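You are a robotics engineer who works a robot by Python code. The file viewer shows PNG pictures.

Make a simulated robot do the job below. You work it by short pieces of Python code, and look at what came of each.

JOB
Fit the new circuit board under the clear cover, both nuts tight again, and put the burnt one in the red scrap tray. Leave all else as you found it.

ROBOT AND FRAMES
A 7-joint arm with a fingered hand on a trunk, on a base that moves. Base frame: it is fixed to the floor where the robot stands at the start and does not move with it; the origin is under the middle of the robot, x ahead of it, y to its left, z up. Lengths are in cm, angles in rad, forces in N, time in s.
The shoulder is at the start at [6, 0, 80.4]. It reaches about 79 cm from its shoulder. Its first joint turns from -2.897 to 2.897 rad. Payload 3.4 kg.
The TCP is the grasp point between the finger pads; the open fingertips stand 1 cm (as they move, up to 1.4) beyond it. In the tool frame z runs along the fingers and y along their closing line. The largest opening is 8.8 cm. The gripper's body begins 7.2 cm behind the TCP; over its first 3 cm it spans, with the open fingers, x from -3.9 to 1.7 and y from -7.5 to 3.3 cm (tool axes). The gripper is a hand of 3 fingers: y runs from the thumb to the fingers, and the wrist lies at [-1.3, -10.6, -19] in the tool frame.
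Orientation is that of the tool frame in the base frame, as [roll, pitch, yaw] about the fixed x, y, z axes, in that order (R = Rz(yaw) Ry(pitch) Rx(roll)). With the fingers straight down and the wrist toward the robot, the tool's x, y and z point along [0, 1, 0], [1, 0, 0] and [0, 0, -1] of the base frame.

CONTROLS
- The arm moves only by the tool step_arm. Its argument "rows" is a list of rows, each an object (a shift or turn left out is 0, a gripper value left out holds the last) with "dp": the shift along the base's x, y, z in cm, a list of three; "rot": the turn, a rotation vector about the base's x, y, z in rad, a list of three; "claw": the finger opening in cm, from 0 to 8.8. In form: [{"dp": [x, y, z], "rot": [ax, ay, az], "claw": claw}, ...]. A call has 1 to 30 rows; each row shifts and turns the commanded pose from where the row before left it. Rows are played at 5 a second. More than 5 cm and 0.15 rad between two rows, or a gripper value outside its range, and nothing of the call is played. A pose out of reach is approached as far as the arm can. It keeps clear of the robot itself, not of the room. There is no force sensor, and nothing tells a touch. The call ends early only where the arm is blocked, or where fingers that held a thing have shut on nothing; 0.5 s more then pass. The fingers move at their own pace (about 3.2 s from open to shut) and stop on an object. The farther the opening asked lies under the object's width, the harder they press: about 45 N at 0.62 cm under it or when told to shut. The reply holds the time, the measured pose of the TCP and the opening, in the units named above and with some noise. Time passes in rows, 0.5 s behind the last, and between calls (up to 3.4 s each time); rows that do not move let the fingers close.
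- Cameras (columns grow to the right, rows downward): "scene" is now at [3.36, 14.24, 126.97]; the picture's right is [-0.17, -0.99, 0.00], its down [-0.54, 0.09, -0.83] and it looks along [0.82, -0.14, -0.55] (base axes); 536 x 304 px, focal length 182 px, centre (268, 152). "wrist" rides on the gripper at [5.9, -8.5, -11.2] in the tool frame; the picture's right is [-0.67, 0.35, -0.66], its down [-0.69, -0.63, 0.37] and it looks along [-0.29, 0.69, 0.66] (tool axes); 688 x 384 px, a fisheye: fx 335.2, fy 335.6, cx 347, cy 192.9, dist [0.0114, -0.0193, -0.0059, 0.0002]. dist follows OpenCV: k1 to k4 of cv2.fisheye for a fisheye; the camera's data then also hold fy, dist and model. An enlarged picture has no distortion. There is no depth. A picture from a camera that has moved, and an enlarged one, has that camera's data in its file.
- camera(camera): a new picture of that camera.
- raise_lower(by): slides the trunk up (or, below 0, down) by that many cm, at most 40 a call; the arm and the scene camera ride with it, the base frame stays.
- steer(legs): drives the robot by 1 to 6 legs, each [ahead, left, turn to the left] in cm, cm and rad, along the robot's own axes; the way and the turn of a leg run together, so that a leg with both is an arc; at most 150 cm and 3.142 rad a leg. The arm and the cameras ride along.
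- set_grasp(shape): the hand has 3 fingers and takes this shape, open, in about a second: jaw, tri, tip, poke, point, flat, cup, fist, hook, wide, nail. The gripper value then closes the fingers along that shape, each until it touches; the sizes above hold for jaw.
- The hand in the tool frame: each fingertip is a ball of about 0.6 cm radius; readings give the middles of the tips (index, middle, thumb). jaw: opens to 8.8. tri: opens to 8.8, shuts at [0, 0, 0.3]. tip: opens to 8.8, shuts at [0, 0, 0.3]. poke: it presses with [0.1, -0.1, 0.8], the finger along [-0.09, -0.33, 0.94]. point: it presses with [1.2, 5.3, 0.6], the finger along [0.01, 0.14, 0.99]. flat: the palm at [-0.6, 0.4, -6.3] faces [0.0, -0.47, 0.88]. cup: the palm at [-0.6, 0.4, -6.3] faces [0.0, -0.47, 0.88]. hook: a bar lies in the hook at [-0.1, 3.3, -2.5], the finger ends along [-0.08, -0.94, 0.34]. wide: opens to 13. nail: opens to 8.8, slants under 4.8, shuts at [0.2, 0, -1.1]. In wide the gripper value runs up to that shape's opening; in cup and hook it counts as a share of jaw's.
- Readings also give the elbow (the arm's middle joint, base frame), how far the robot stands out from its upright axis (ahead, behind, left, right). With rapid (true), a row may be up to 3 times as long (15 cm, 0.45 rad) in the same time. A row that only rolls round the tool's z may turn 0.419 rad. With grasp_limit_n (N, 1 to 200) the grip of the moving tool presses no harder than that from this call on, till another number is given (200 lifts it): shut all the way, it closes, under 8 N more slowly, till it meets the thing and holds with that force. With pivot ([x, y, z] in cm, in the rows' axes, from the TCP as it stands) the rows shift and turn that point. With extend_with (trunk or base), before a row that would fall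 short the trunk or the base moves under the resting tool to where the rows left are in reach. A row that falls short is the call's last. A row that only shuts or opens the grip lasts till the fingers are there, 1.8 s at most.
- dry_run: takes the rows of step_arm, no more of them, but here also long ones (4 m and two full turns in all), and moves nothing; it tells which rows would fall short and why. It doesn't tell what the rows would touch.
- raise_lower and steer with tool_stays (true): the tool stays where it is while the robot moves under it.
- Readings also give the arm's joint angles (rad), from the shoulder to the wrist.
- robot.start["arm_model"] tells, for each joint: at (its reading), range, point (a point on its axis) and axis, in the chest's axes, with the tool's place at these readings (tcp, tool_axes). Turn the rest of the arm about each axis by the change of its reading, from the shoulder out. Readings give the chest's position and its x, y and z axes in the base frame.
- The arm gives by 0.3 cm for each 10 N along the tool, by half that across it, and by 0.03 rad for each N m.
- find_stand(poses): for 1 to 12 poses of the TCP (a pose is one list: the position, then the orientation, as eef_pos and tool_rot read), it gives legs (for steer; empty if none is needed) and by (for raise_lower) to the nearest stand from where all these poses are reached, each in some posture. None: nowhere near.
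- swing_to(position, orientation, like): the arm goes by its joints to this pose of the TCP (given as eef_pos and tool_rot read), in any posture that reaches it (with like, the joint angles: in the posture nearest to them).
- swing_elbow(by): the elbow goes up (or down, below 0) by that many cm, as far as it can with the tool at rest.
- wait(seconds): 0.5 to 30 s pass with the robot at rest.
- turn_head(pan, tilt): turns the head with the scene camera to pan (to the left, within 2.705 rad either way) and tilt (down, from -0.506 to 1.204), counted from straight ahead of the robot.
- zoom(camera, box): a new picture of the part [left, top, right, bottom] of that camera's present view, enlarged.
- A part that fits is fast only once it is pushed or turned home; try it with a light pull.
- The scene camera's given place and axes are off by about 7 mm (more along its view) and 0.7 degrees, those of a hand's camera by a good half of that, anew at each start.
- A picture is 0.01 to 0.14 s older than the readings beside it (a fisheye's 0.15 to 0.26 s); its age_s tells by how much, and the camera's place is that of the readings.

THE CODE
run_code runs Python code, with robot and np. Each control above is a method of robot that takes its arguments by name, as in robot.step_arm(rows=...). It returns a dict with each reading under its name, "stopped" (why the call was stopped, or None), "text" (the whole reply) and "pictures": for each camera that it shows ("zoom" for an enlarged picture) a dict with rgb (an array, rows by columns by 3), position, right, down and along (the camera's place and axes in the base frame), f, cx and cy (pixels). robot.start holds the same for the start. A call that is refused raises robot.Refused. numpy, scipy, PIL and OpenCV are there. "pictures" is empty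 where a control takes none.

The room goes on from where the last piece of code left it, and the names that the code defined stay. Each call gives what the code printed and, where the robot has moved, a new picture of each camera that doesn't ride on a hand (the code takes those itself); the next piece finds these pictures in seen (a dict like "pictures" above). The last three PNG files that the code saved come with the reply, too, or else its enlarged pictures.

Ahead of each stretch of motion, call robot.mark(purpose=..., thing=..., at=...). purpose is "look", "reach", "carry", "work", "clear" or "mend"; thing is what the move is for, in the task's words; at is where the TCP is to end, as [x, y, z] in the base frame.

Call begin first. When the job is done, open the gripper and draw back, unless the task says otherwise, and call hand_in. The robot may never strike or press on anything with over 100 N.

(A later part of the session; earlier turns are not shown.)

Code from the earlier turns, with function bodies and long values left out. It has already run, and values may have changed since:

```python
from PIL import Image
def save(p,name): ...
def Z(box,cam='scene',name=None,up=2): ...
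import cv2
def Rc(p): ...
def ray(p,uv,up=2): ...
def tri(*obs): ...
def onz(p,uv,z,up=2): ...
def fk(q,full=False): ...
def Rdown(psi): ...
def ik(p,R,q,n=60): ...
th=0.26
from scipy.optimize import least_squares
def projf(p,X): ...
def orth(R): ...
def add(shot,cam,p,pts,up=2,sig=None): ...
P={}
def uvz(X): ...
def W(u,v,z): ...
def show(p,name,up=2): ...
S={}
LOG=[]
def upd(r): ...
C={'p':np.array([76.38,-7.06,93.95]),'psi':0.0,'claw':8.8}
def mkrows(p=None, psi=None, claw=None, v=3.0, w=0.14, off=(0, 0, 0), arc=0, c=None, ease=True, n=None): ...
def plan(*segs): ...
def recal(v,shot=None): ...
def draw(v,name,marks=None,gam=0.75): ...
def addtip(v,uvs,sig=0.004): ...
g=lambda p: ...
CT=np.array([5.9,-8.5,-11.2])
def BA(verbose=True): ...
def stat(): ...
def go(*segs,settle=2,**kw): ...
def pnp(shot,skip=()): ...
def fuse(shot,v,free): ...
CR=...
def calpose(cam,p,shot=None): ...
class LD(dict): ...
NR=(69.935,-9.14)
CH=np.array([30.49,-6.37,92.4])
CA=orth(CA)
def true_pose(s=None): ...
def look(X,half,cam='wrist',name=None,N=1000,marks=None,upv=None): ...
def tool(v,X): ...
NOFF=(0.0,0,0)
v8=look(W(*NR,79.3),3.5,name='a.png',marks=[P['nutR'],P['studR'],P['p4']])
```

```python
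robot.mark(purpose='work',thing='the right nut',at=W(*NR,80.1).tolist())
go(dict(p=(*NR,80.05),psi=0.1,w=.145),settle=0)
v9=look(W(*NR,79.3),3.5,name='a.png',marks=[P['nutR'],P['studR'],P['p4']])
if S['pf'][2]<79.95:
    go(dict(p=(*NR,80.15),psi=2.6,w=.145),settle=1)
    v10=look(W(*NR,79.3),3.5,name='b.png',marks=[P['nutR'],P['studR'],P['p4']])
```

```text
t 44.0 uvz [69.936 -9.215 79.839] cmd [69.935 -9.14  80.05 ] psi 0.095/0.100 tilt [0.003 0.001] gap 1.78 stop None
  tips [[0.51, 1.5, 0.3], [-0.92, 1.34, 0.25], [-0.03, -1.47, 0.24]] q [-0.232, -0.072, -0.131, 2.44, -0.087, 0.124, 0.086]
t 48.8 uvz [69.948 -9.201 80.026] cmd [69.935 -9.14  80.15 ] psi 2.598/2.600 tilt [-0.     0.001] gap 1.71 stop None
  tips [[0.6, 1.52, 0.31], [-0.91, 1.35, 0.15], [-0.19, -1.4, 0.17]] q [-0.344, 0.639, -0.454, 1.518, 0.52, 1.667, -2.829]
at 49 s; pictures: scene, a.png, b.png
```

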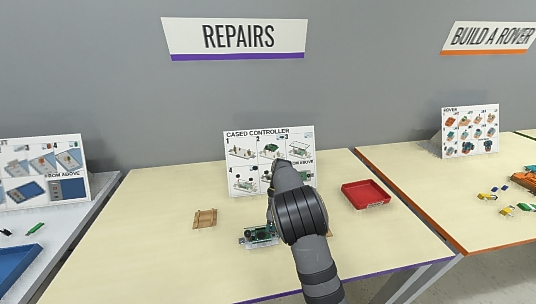

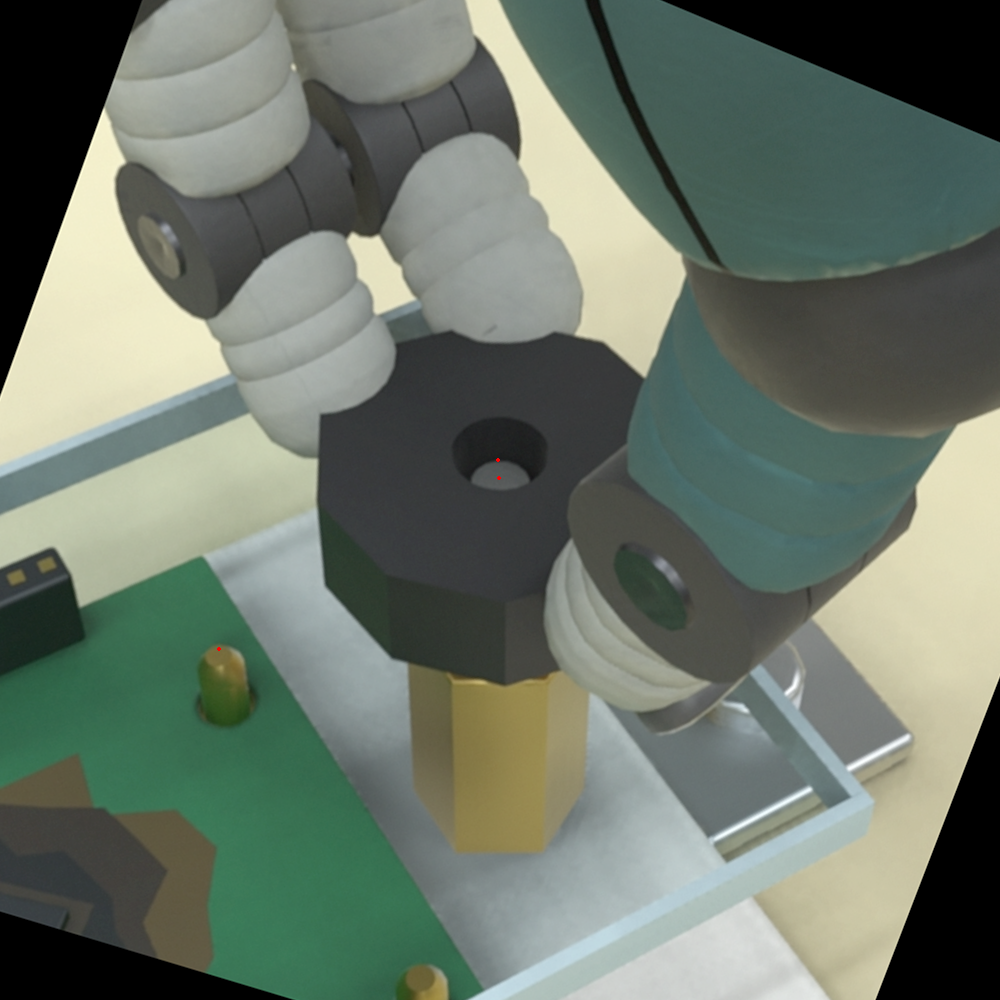

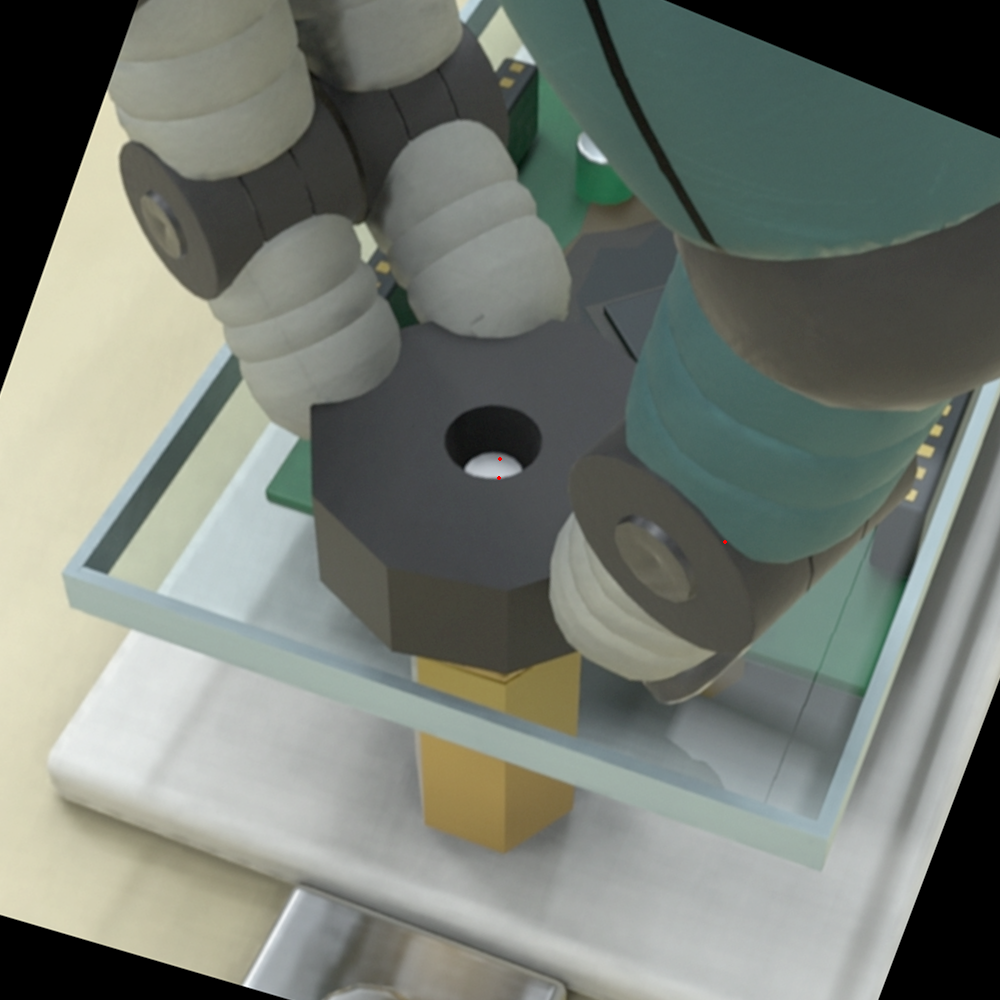

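```python
def wind(N,psi,z,w=.22):
    return go(dict(p=(*N,z),claw=4.2,n=1),dict(claw=4.2),dict(psi=psi,w=w),dict(),dict(claw=1.5),dict(),settle=0)
rows,c=plan(dict(psi=-3.055,n=6,ease=False));print(robot.dry_run(rows=rows+[{'rot':[0,0,1.047]}]*6)['text'])
wind(NR,-3.055,79.8)
v=look(W(*NR,79.3),3.5,name='a.png',marks=[P['nutR'],P['studR'],P['p4']]);o=tool(v,P['studR']);print(o)
if np.linalg.norm(o[:2])<.25 and not S['stopped']:
    go(dict(p=(*NR,80.0),psi=3.228,w=.149),dict(p=(*NR,80.25),n=1),settle=1)
    v=look(W(*NR,79.3),3.5,name='b.png',marks=[P['nutR'],P['studR'],P['p4']])
```

```text
every row is in reach
fingertips at the last pose, as now bent (base frame): [[68.8, 8.1, 79.9], [68.4, 9.5, 80.0], [71.2, 9.8, 80.0]]
t 58.1 uvz [70.001 -9.368 79.909] cmd [69.935 -9.14  79.8  ] psi -3.057/-3.055 tilt [0.007 0.002] gap 1.85 stop None
  tips [[0.42, 1.38, 0.15], [-0.89, 1.52, 0.2], [-0.01, -1.45, 0.16]] q [-0.487, 0.689, -0.483, 1.45, 0.253, 1.719, 3.011]
[-0.263  0.08   0.374]
at 58 s; pictures: scene, a.png
```

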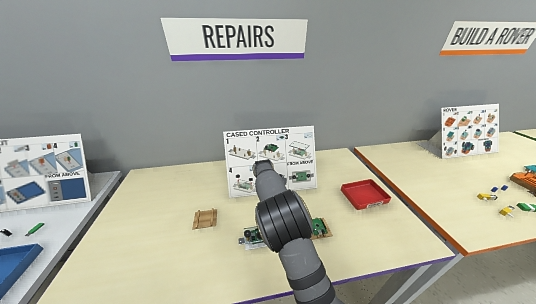

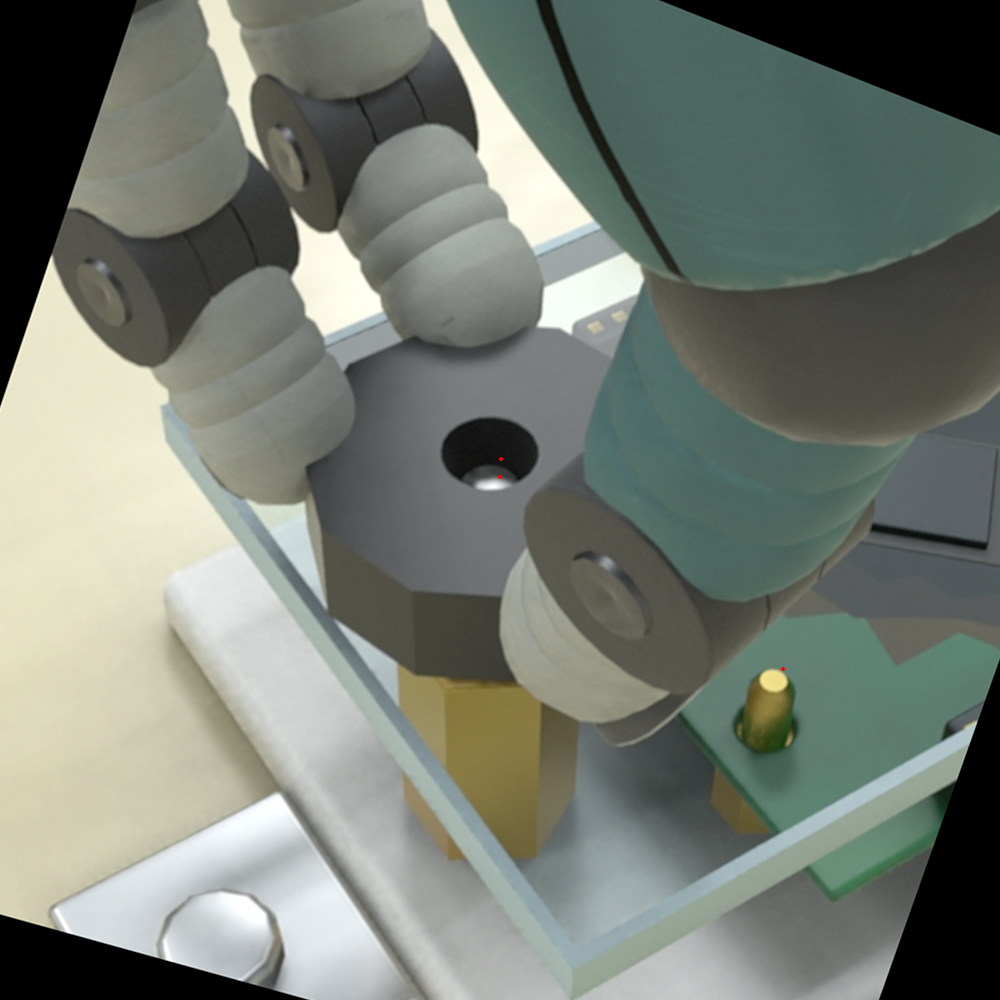

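```python
print(S['text'])
go(dict(p=(*NR,79.7),psi=-2.9,n=2,ease=False),dict(psi=0.1,w=.17),settle=0)
v=look(W(*NR,79.3),3.5,name='a.png',marks=[P['nutR'],P['studR'],P['p4']]);print(tool(v,P['studR']))
```

```text
clock: 58.1
eef_pos: [70.26, 8.92, 79.84]
tool_rot: [-3.137, 0.0, -1.228]
finger_gap: 1.85
shape: jaw
fingertips: [[0.42, 1.38, 0.15], [-0.89, 1.52, 0.2], [-0.01, -1.45, 0.16]]
joint angles: [-0.487, 0.689, -0.483, 1.45, 0.253, 1.719, 3.011]
elbow: [51.36, 7.01, 110.21]
joints allow a turn about the tool's z of: [0.524, -2.967]
trunk travel left (down, up): [-39.7, 19.3]
robot x, y, heading: [30.37, -6.03, 0.26]
stands out: [57.5, 26.8, 27.9, 24.8]
chest position: [30.68, -6.39, 92.43]
chest axes: [[0.9665, 0.2565, -0.0003], [-0.2565, 0.9665, -0.0002], [0.0002, 0.0003, 1.0]]
head pan, tilt: [-0.169, 0.585]
t 63.1 uvz [69.848 -9.033 79.863] cmd [69.935 -9.14  79.7  ] psi 0.095/0.100 tilt [-0.     0.004] gap 1.82 stop None
  tips [[0.61, 1.25, 0.25], [-0.89, 1.52, 0.2], [-0.13, -1.46, 0.24]] q [-0.848, -0.099, -0.73, 2.44, -0.471, 0.143, 0.449]
[-0.147  0.098  0.351]
at 63 s; pictures: scene, a.png
```

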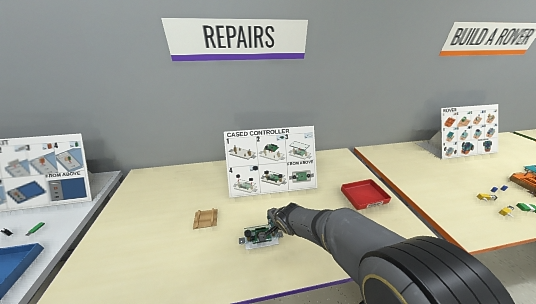

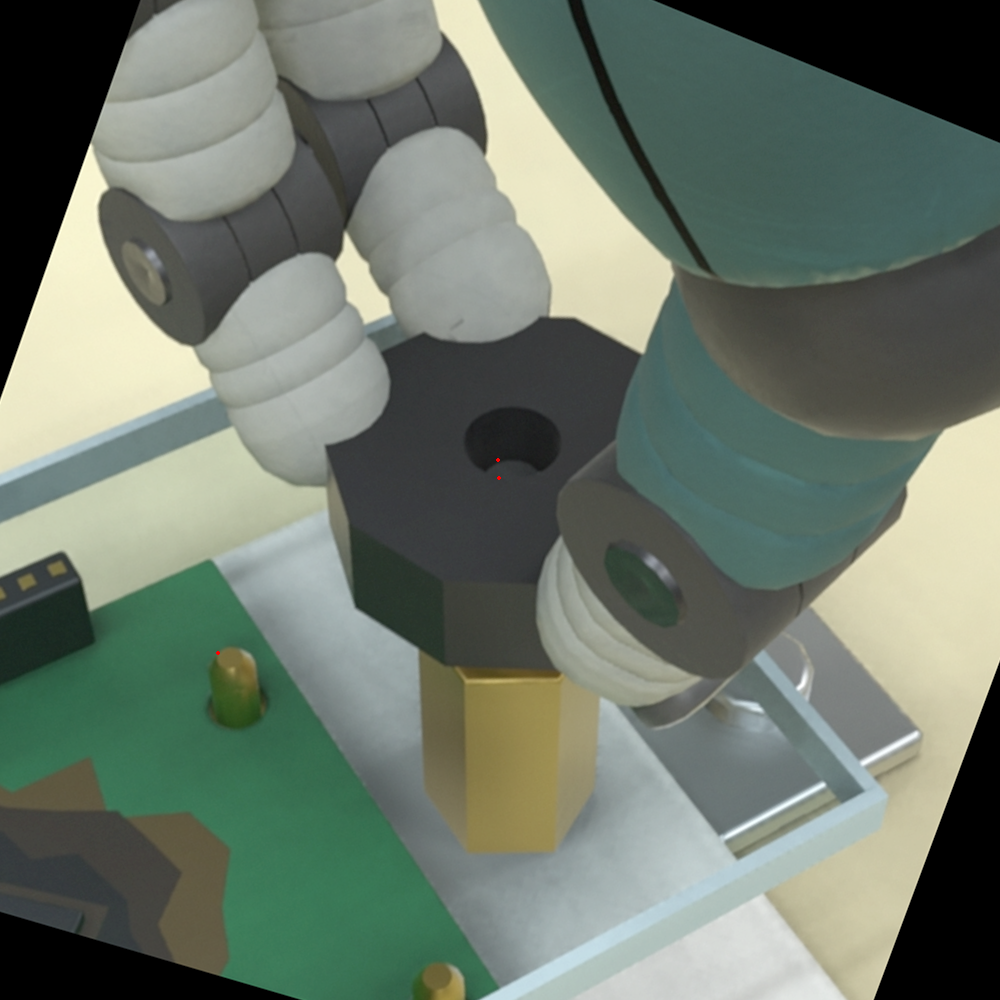

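```python
go(dict(p=(*NR,79.9),n=1),dict(psi=2.4,w=.17),dict(p=(*NR,80.25),psi=2.75,n=3,ease=False),settle=1)
v=look(W(*NR,79.3),3.5,name='a.png',marks=[P['nutR'],P['studR'],P['p4']]);print(tool(v,P['studR']))
```

```text
t 68.0 uvz [69.871 -9.299 80.454] cmd [69.935 -9.14  80.25 ] psi 2.746/2.750 tilt [-0.003  0.001] gap 1.62 stop None
  tips [[0.49, 1.12, 0.17], [-0.86, 1.36, 0.17], [-0.08, -1.08, 0.11]] q [-2.374, -1.164, -1.756, 1.482, -0.585, 1.768, -2.08]
[-0.182  0.005  0.934]
at 68 s; pictures: scene, a.png
```

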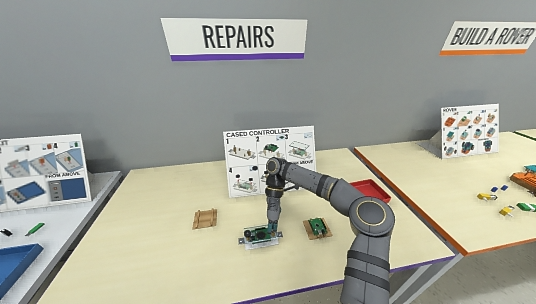

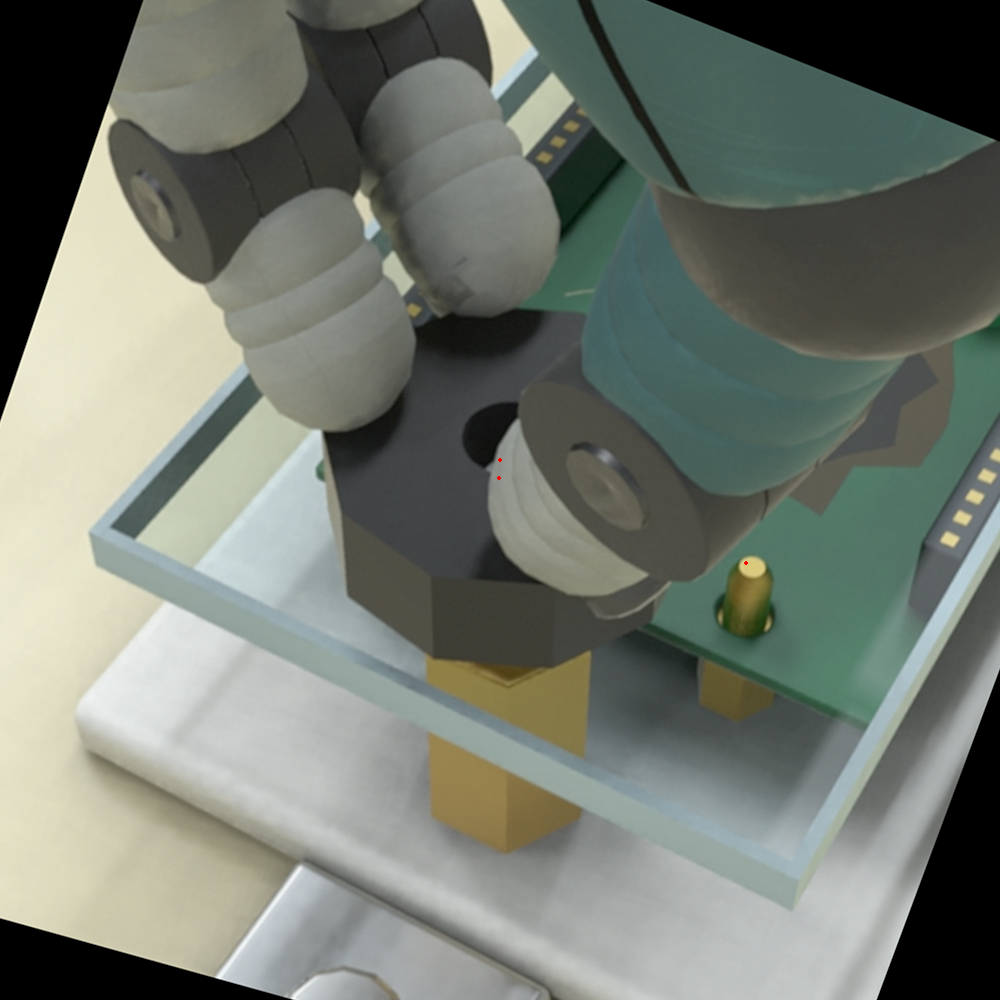

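```python
print(uvz(np.array(S['elbow'])))
robot.mark(purpose='mend',thing='the right nut',at=W(*NR,79.65).tolist())
go(dict(p=(*NR,80.9),claw=4.2,n=1),dict(psi=0,w=.2),settle=0)
go(dict(p=(*NR,79.65),psi=-2.45,w=.149),settle=2)
v=look(W(*NR,79.3),3.5,name='a.png',marks=[P['nutR'],P['studR'],P['p4']]);print(tool(v,P['studR']),uvz(np.array(S['elbow'])))
```

```text
[ 53.771 -28.574 102.2  ]
t 72.6 uvz [69.878 -9.257 81.02 ] cmd [69.935 -9.14  80.9  ] psi -0.001/0.000 tilt [ 0.002 -0.   ] gap 4.14 stop None
  tips [[0.48, 2.64, 0.3], [-0.93, 2.68, 0.31], [0.02, -2.82, 0.18]] q [-0.461, -0.115, -0.314, 2.431, -0.602, 0.211, 0.689]
t 76.9 uvz [69.894 -9.182 79.795] cmd [69.935 -9.14  79.65 ] psi -2.451/-2.450 tilt [-0.001 -0.   ] gap 4.14 stop None
  tips [[0.48, 2.64, 0.3], [-0.93, 2.68, 0.31], [0.02, -2.82, 0.18]] q [-0.37, 0.579, -0.115, 1.555, -0.195, 1.606, 2.758]
[-0.003 -0.045  0.257] [ 50.083  -7.973 112.45 ]
at 77 s; pictures: scene, a.png
```

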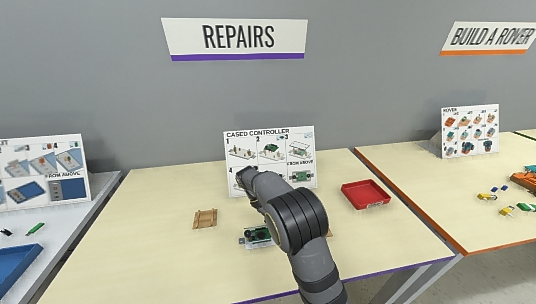

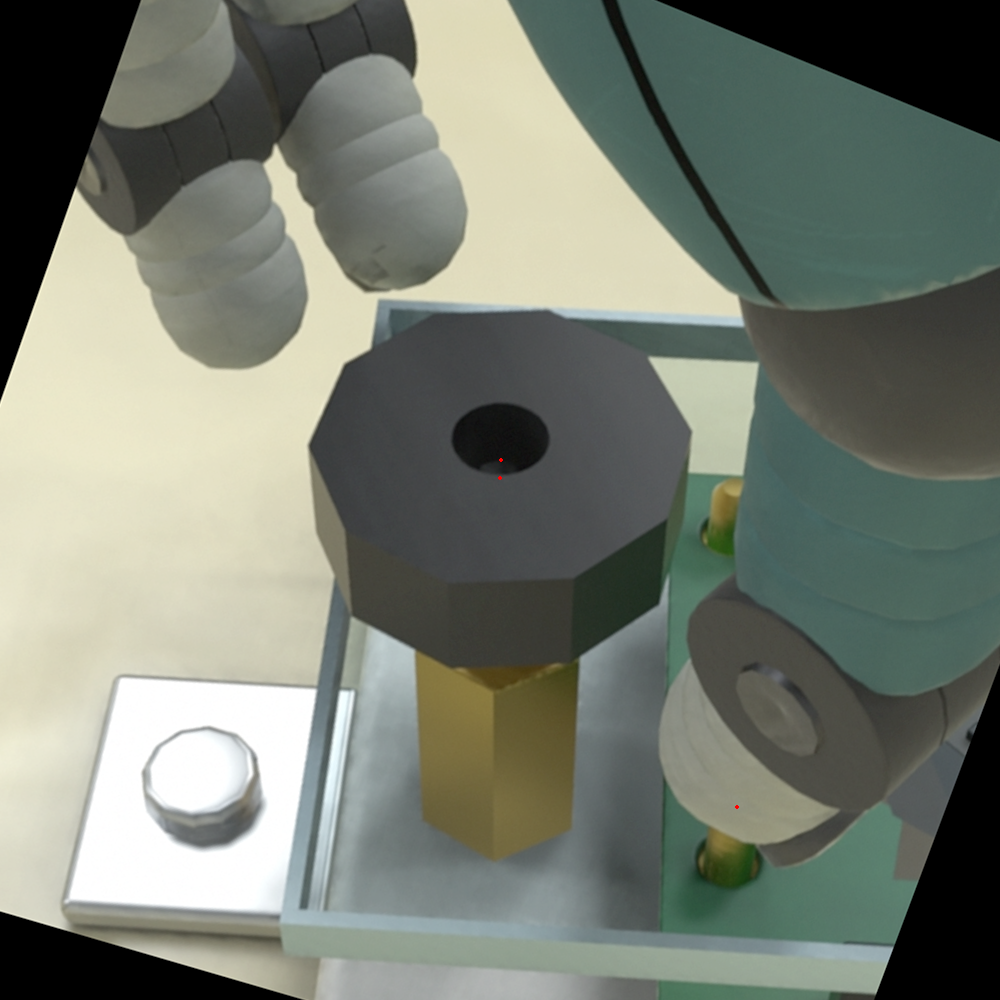

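```python
def phase(v,uvs,z):
    X=np.array([uvz(onz(v,uv,z,1)) for uv in uvs])[:,:2]
    s=least_squares(lambda c:np.linalg.norm(X-c[:2],axis=1)-c[2],np.r_[X.mean(0),1.3]).x
    a=np.arctan2(*(X-s[:2]).T[::-1]);return s,np.angle(np.exp(10j*a).sum())/10
print(phase(v,[(309,447),(348,533),(448,583),(573,579),(664,522),(691,433),(646,355),(553,312),(433,313),(343,364)],79.97))
c_,ph=phase(v,[(309,447),(348,533),(448,583),(573,579),(664,522),(691,433),(646,355),(553,312),(433,313),(343,364)],79.97)
c8,ph8=phase(v8,[(326,498),(396,569),(514,594),(607,333),(443,327)],79.82);ST=np.pi/5
rel=(ph8+2.429+ST/2)%ST-ST/2;print('good grip: vertex rel. tool y',rel)
def best(ph,near): return ph-rel+ST*round((near-ph+rel)/ST)
def sync(): C['p']=S['pf'].copy()
sync();ps=best(ph,-2.45);print(ps)
go(dict(p=(*NR,79.68),psi=ps),dict(claw=1.5),dict(),settle=0,grasp_limit_n=15)
v=look(W(*NR,79.3),3.5,name='a.png',marks=[P['nutR'],P['studR'],P['p4']]);print(tool(v,P['studR']))
robot.mark(purpose='work',thing='the right nut',at=W(*NR,80).tolist())
go(dict(p=(*NR,79.9),psi=ps+0.45,n=3,ease=False),settle=1)
v=look(W(*NR,79.3),3.5,name='b.png',marks=[P['nutR'],P['studR'],P['p4']]);print(tool(v,P['studR']))
```

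```text
(array([69.969, -9.137,  1.297]), np.float64(-0.20382386166886496))
good grip: vertex rel. tool y 0.029944933571175003
-2.7470429181118745
t 79.7 uvz [70.01  -9.228 79.588] cmd [69.935 -9.14  79.68 ] psi -2.748/-2.747 tilt [-0.001  0.   ] gap 2.04 stop None
  tips [[0.66, 1.5, 0.32], [-0.88, 1.44, 0.32], [-0.08, -1.63, 0.24]] q [-0.33, 0.634, -0.154, 1.477, -0.04, 1.67, 2.932]
[-0.101  0.069  0.046]
t 80.9 uvz [70.022 -9.213 79.72 ] cmd [69.935 -9.14  79.9  ] psi -2.298/-2.297 tilt [-0.002  0.003] gap 1.81 stop None
  tips [[0.59, 1.36, 0.3], [-0.88, 1.44, 0.32], [-0.08, -1.63, 0.24]] q [-0.398, 0.552, -0.113, 1.6, -0.264, 1.557, 2.662]
[-0.119  0.03   0.195]
at 81 s; pictures: scene, a.png, b.png
```

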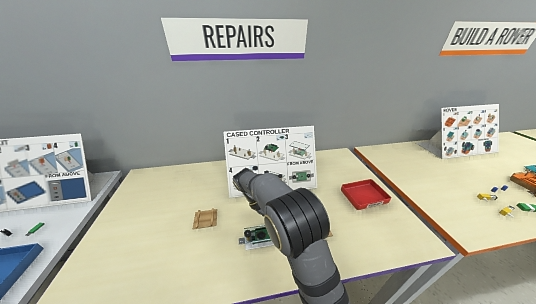

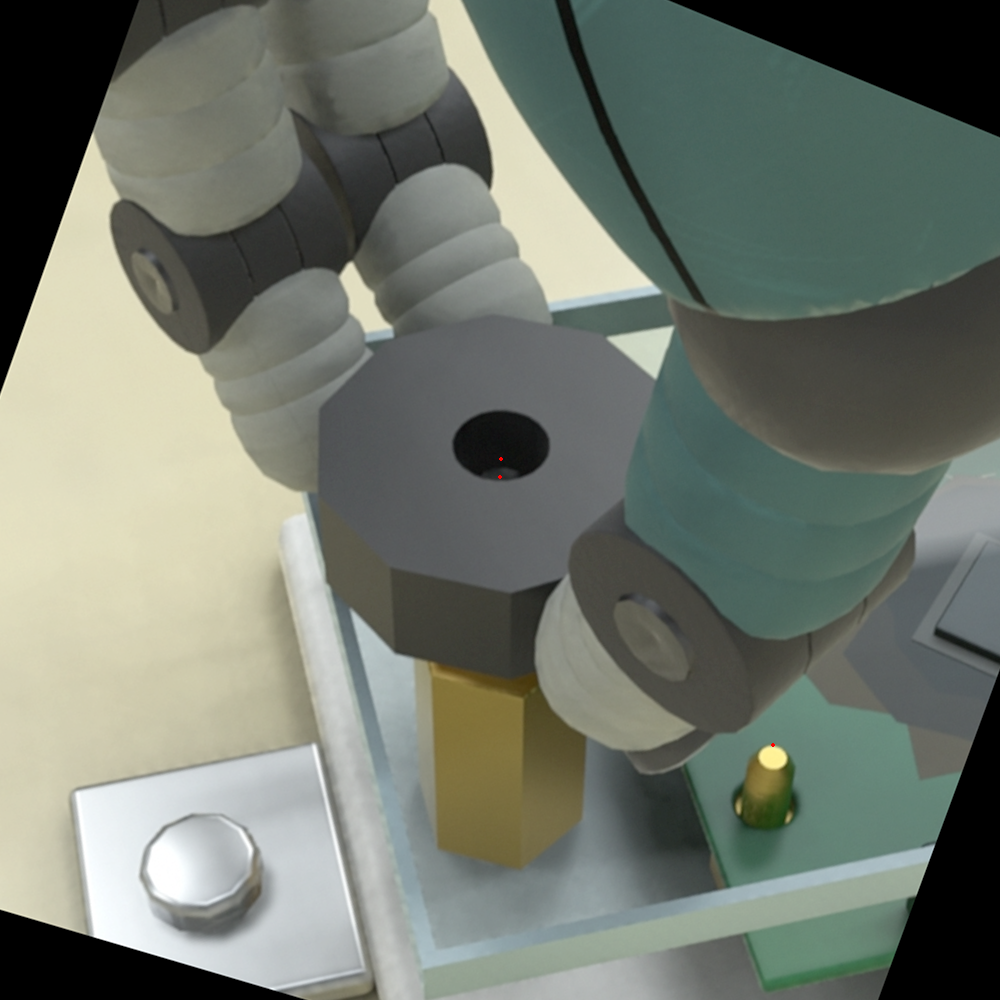

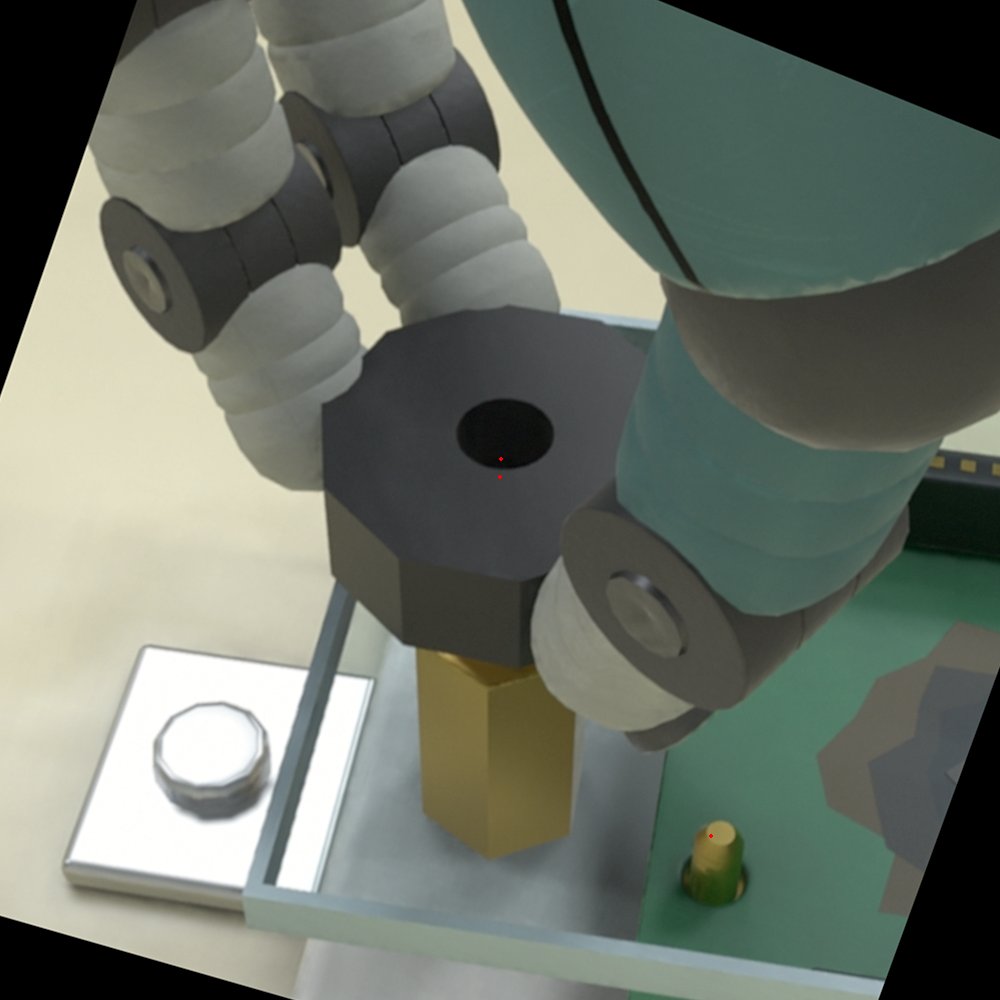

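```python
vg=v
TR=(61.5,-12.0)
robot.mark(purpose='carry',thing='the right nut',at=W(*TR,76.2).tolist())
go(dict(p=(*NR,80.3),psi=C['psi']+.15,n=2,ease=False),settle=0)
if S['pt'][2]>80.03:
    go(dict(p=(*NR,82.3),psi=C['psi']+.15,v=.8),settle=2)
v=look(W(*NR,80.3),4,name='a.png',marks=[P['nutR'],P['studR'],P['p4']]);print(tool(v,P['studR']))
```

```text
t 81.7 uvz [69.971 -9.128 79.965] cmd [69.935 -9.14  80.3  ] psi -2.151/-2.147 tilt [-0.001  0.001] gap 1.74 stop None
  tips [[0.59, 1.36, 0.3], [-0.88, 1.44, 0.32], [-0.08, -1.63, 0.24]] q [-0.419, 0.511, -0.099, 1.655, -0.335, 1.51, 2.583]
[-0.063  0.044  0.415]
at 82 s; pictures: scene, a.png
```

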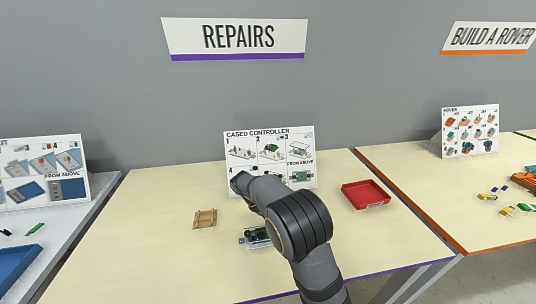

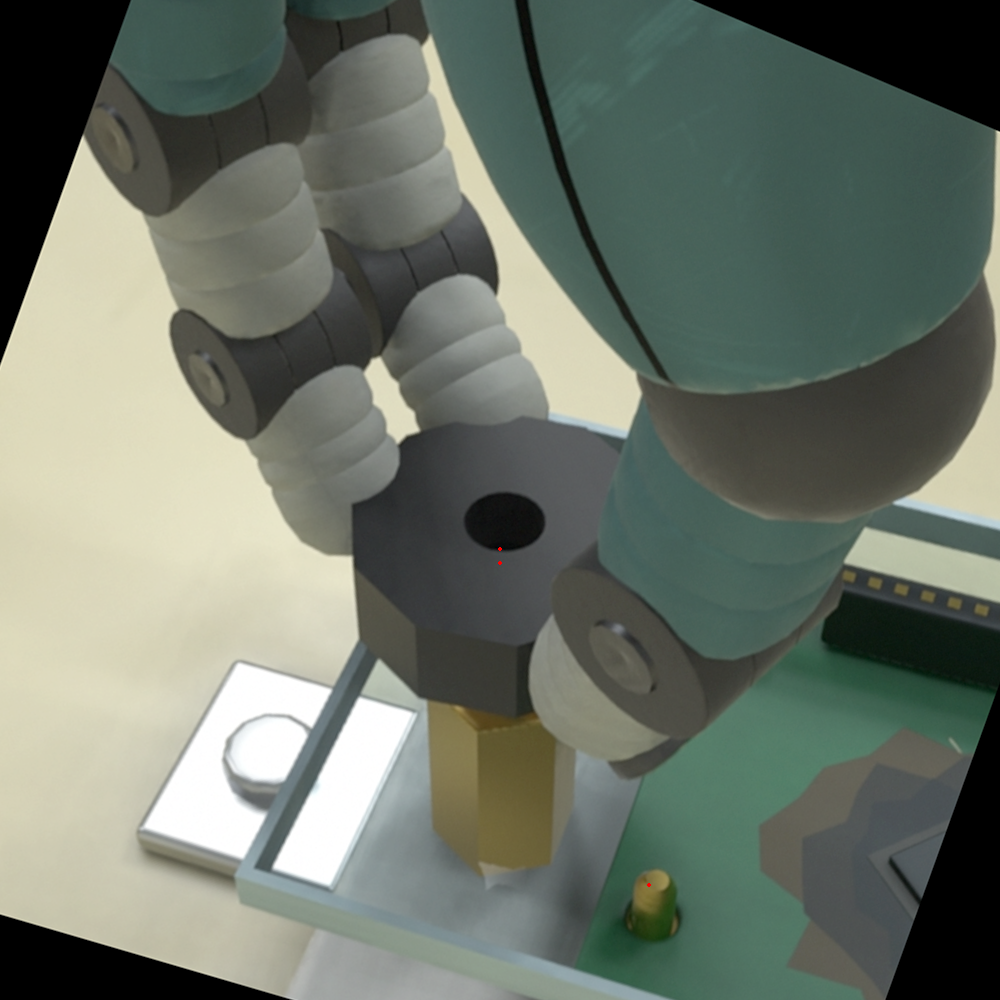

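```python
vz=look(W(*NR,79.9),0.9,N=500);draw(vz,'a.png',gam=.35)
im=vg['rgb'][360:510,430:580];Image.fromarray((255*(im/255.)**.35).astype(np.uint8)).resize((500,500),Image.BICUBIC).save('b.png')
sv=look(W(69.9,-5,78.5),7,cam='scene',name='c.png')
```

```text
at 82 s; pictures: a.png, b.png, c.png
```

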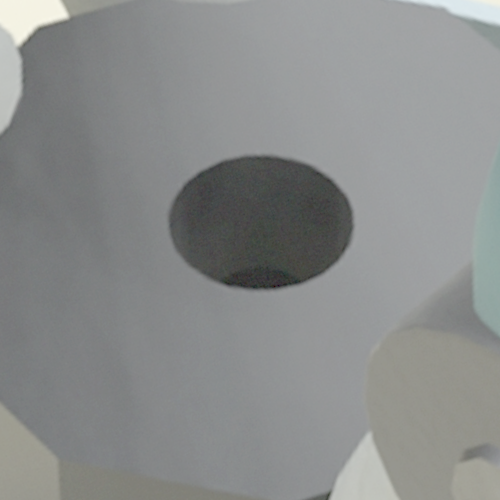

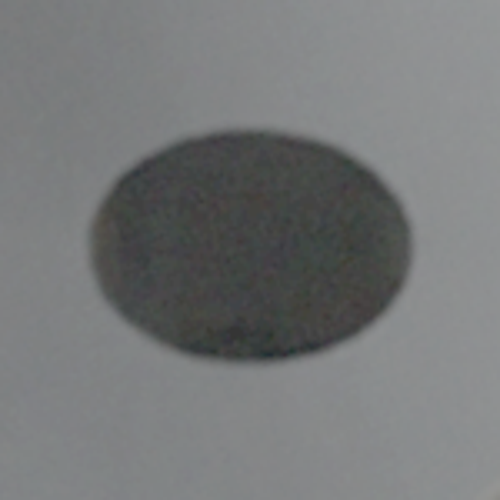

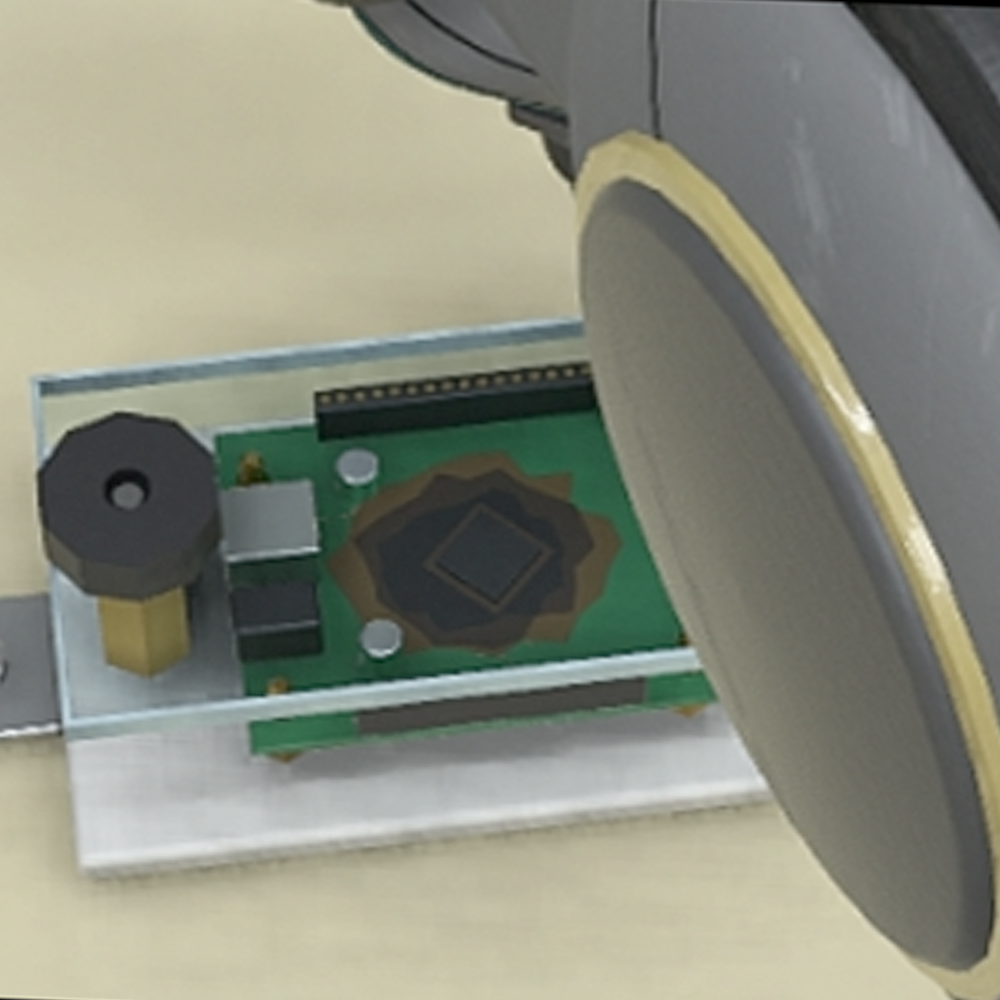

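```python
robot.mark(purpose='work',thing='the right nut',at=W(*NR,80.1).tolist())
go(dict(p=(*NR,80.0),psi=C['psi']+.12,n=1),dict(psi=0.2,w=.17),dict(p=(*NR,80.15),psi=0.6,n=3,ease=False),settle=1)
MK=[P[n] for n in P]
v=look(W(*NR,79.3),3.5,name='a.png',marks=MK);print(tool(v,P['studR']))
```

```text
t 86.3 uvz [69.794 -9.1   79.815] cmd [69.935 -9.14  80.15 ] psi 0.602/0.600 tilt [-0.006 -0.002] gap 1.85 stop None
  tips [[0.59, 1.36, 0.3], [-0.93, 1.55, 0.14], [-0.13, -1.66, 0.21]] q [-1.571, -0.244, -1.587, 2.346, 0.485, 0.312, -1.11]
[-0.128  0.065  0.295]
at 86 s; pictures: scene, a.png
```

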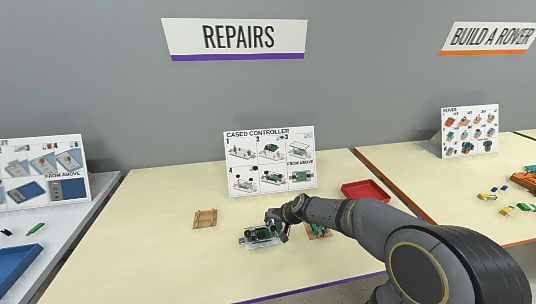

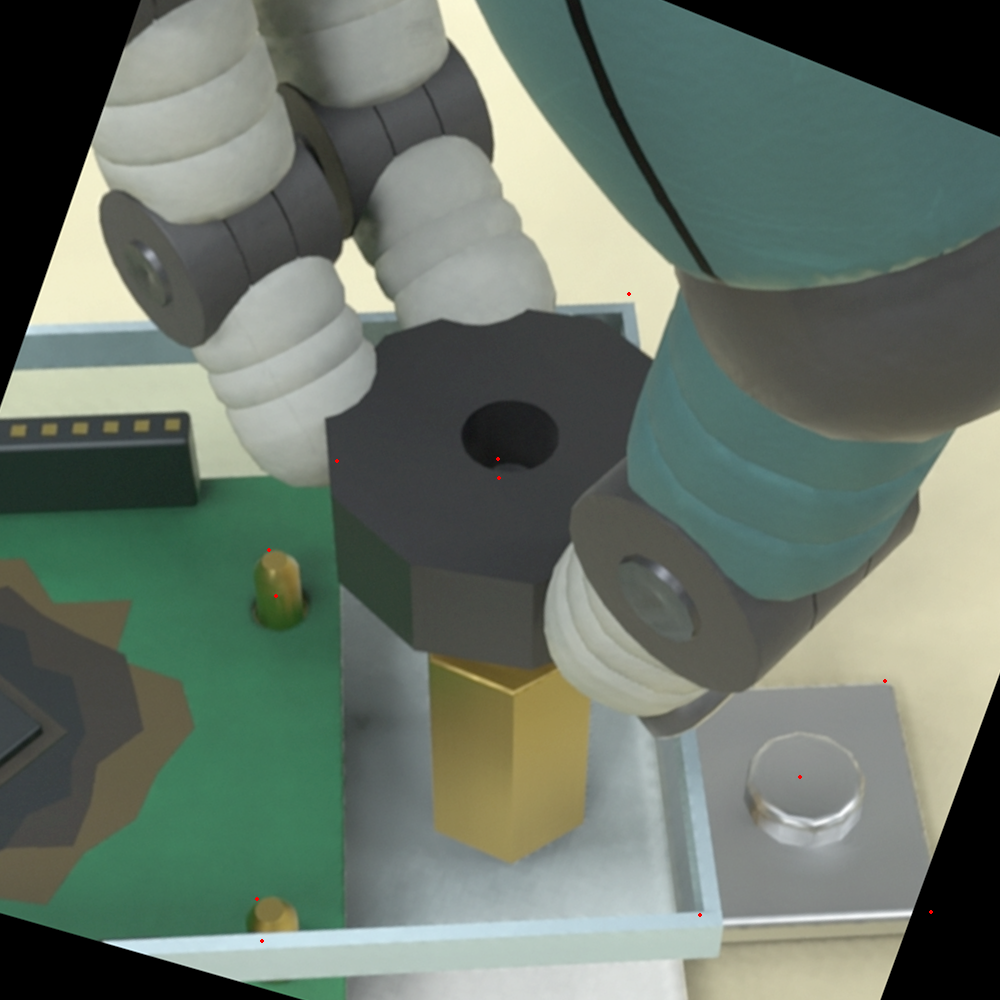

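```python
go(dict(p=(*NR,80.05),psi=C['psi']+.12,n=1),dict(psi=2.3,w=.17),dict(p=(*NR,80.22),psi=2.65,n=3,ease=False),settle=1)
v=look(W(*NR,79.3),3.5,name='a.png',marks=MK);print(tool(v,P['studR']))
```

```text
t 89.9 uvz [69.918 -9.27  79.968] cmd [69.935 -9.14  80.22 ] psi 2.648/2.650 tilt [-0.005 -0.004] gap 1.69 stop None
  tips [[0.47, 1.52, 0.38], [-0.92, 1.51, 0.31], [-0.01, -1.46, 0.34]] q [-2.416, -0.969, -1.986, 1.503, -0.365, 1.634, -2.169]
[-0.123  0.074  0.434]
at 90 s; pictures: scene, a.png
```

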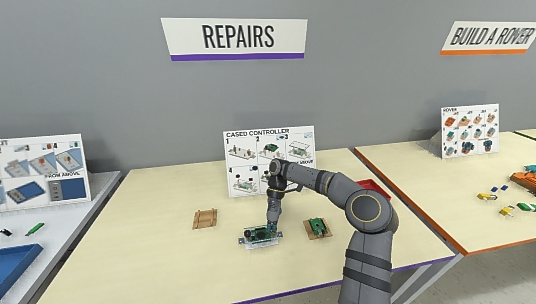

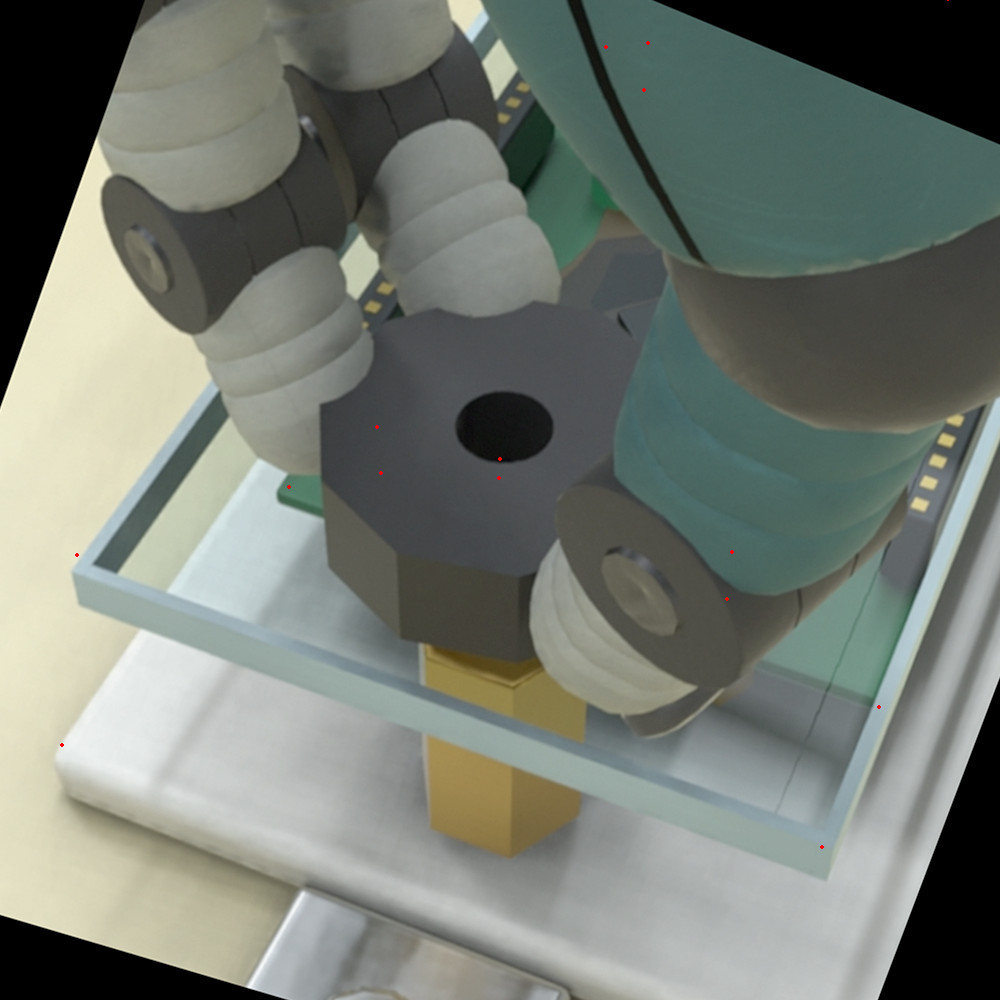

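```python
d=robot.dry_run(rows=[{'dp':[0,0,0]}]);print(d)
print(C['p']+np.array(S['fingertips'])@Rdown(th+C['psi']).T)
print(S['pf']+np.array(S['fingertips'])@Rdown(th+C['psi']).T)
```

```text
{'stopped': None, 'text': 'every row is in reach\nfingertips at the last pose, as now bent (base frame): [[68.5, 9.1, 79.8], [68.8, 10.4, 79.9], [71.5, 8.8, 79.9]]', 'every row is in reach': '', 'fingertips at the last pose, as now bent (base frame)': [[68.5, 9.1, 79.8], [68.8, 10.4, 79.9], [71.5, 8.8, 79.9]], 'pictures': {}}
[[68.347  9.038 79.84 ]
 [68.676 10.388 79.91 ]
 [71.358  8.821 79.88 ]]
[[68.391  8.903 79.585]
 [68.719 10.254 79.655]
 [71.401  8.686 79.625]]
at 90 s; pictures: scene
```

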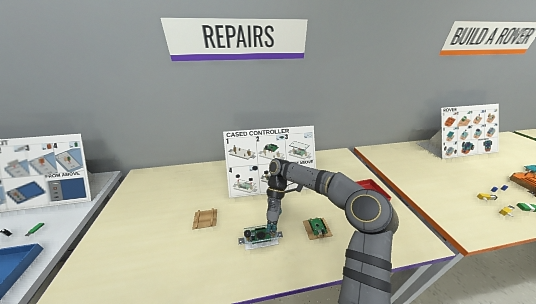

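```python
KEY='fingertips at the last pose, as now bent (base frame)'
def cmdpose(n=5,flip=False):
    out=[]
    for a in ([0,-np.pi*np.sign(C['psi'])] if flip else [0]):
        o=[]
        for k in range(n):
            e=(k-(n-1)/2)*0.1/n
            d=robot.dry_run(rows=[{'dp':[e,e,e],'rot':[0,0,float(a)]}])
            o.append((np.array(d[KEY])-e-np.array(S['fingertips'])@Rdown(th+C['psi']+a).T).mean(0))
        out.append(np.mean(o,0))
    return np.array(out)
cp=cmdpose(flip=True);print(uvz(cp),uvz(C['p']))
```

```text
[[70.051 -9.145 80.25 ]
 [70.024 -9.084 80.25 ]] [69.935 -9.14  80.22 ]
at 90 s; pictures: scene
```

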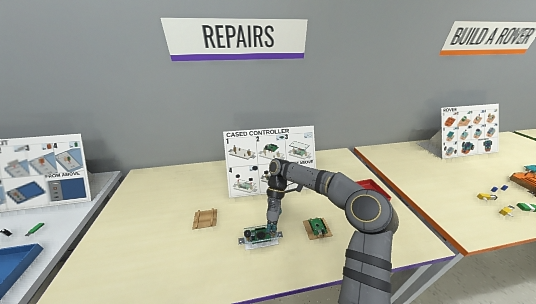

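```python
C['p']=C['p']+W(0.04,0.02,0)
wind(NR,2.65-8*ST,79.82)
v=look(W(*NR,79.3),3.5,name='a.png',marks=MK);o=tool(v,P['studR']);print(o)
if np.linalg.norm(o[:2])<.27 and not S['stopped']:
    go(dict(psi=-0.2,w=.17),dict(p=(*NR,80.08),psi=0.2,n=3,ease=False),settle=0)
    v=look(W(*NR,79.3),3.5,name='b.png',marks=MK)
```

```text
t 97.5 uvz [69.97  -9.173 79.727] cmd [69.935 -9.14  79.82 ] psi -2.378/-2.377 tilt [-0.003  0.002] gap 2.02 stop None
  tips [[0.44, 1.63, 0.23], [-0.88, 1.61, 0.3], [0.05, -1.47, 0.17]] q [-0.337, 0.567, -0.054, 1.573, -0.251, 1.59, 2.731]
[-0.067  0.037  0.237]
t 101.8 uvz [69.869 -9.16  79.889] cmd [69.935 -9.14  80.08 ] psi 0.196/0.200 tilt [ 0.002 -0.002] gap 1.99 stop None
  tips [[0.62, 1.53, 0.3], [-0.88, 1.61, 0.3], [0.11, -1.54, 0.23]] q [-0.777, -0.089, -0.702, 2.433, 0.175, 0.136, -0.305]
at 102 s; pictures: scene, a.png, b.png
```

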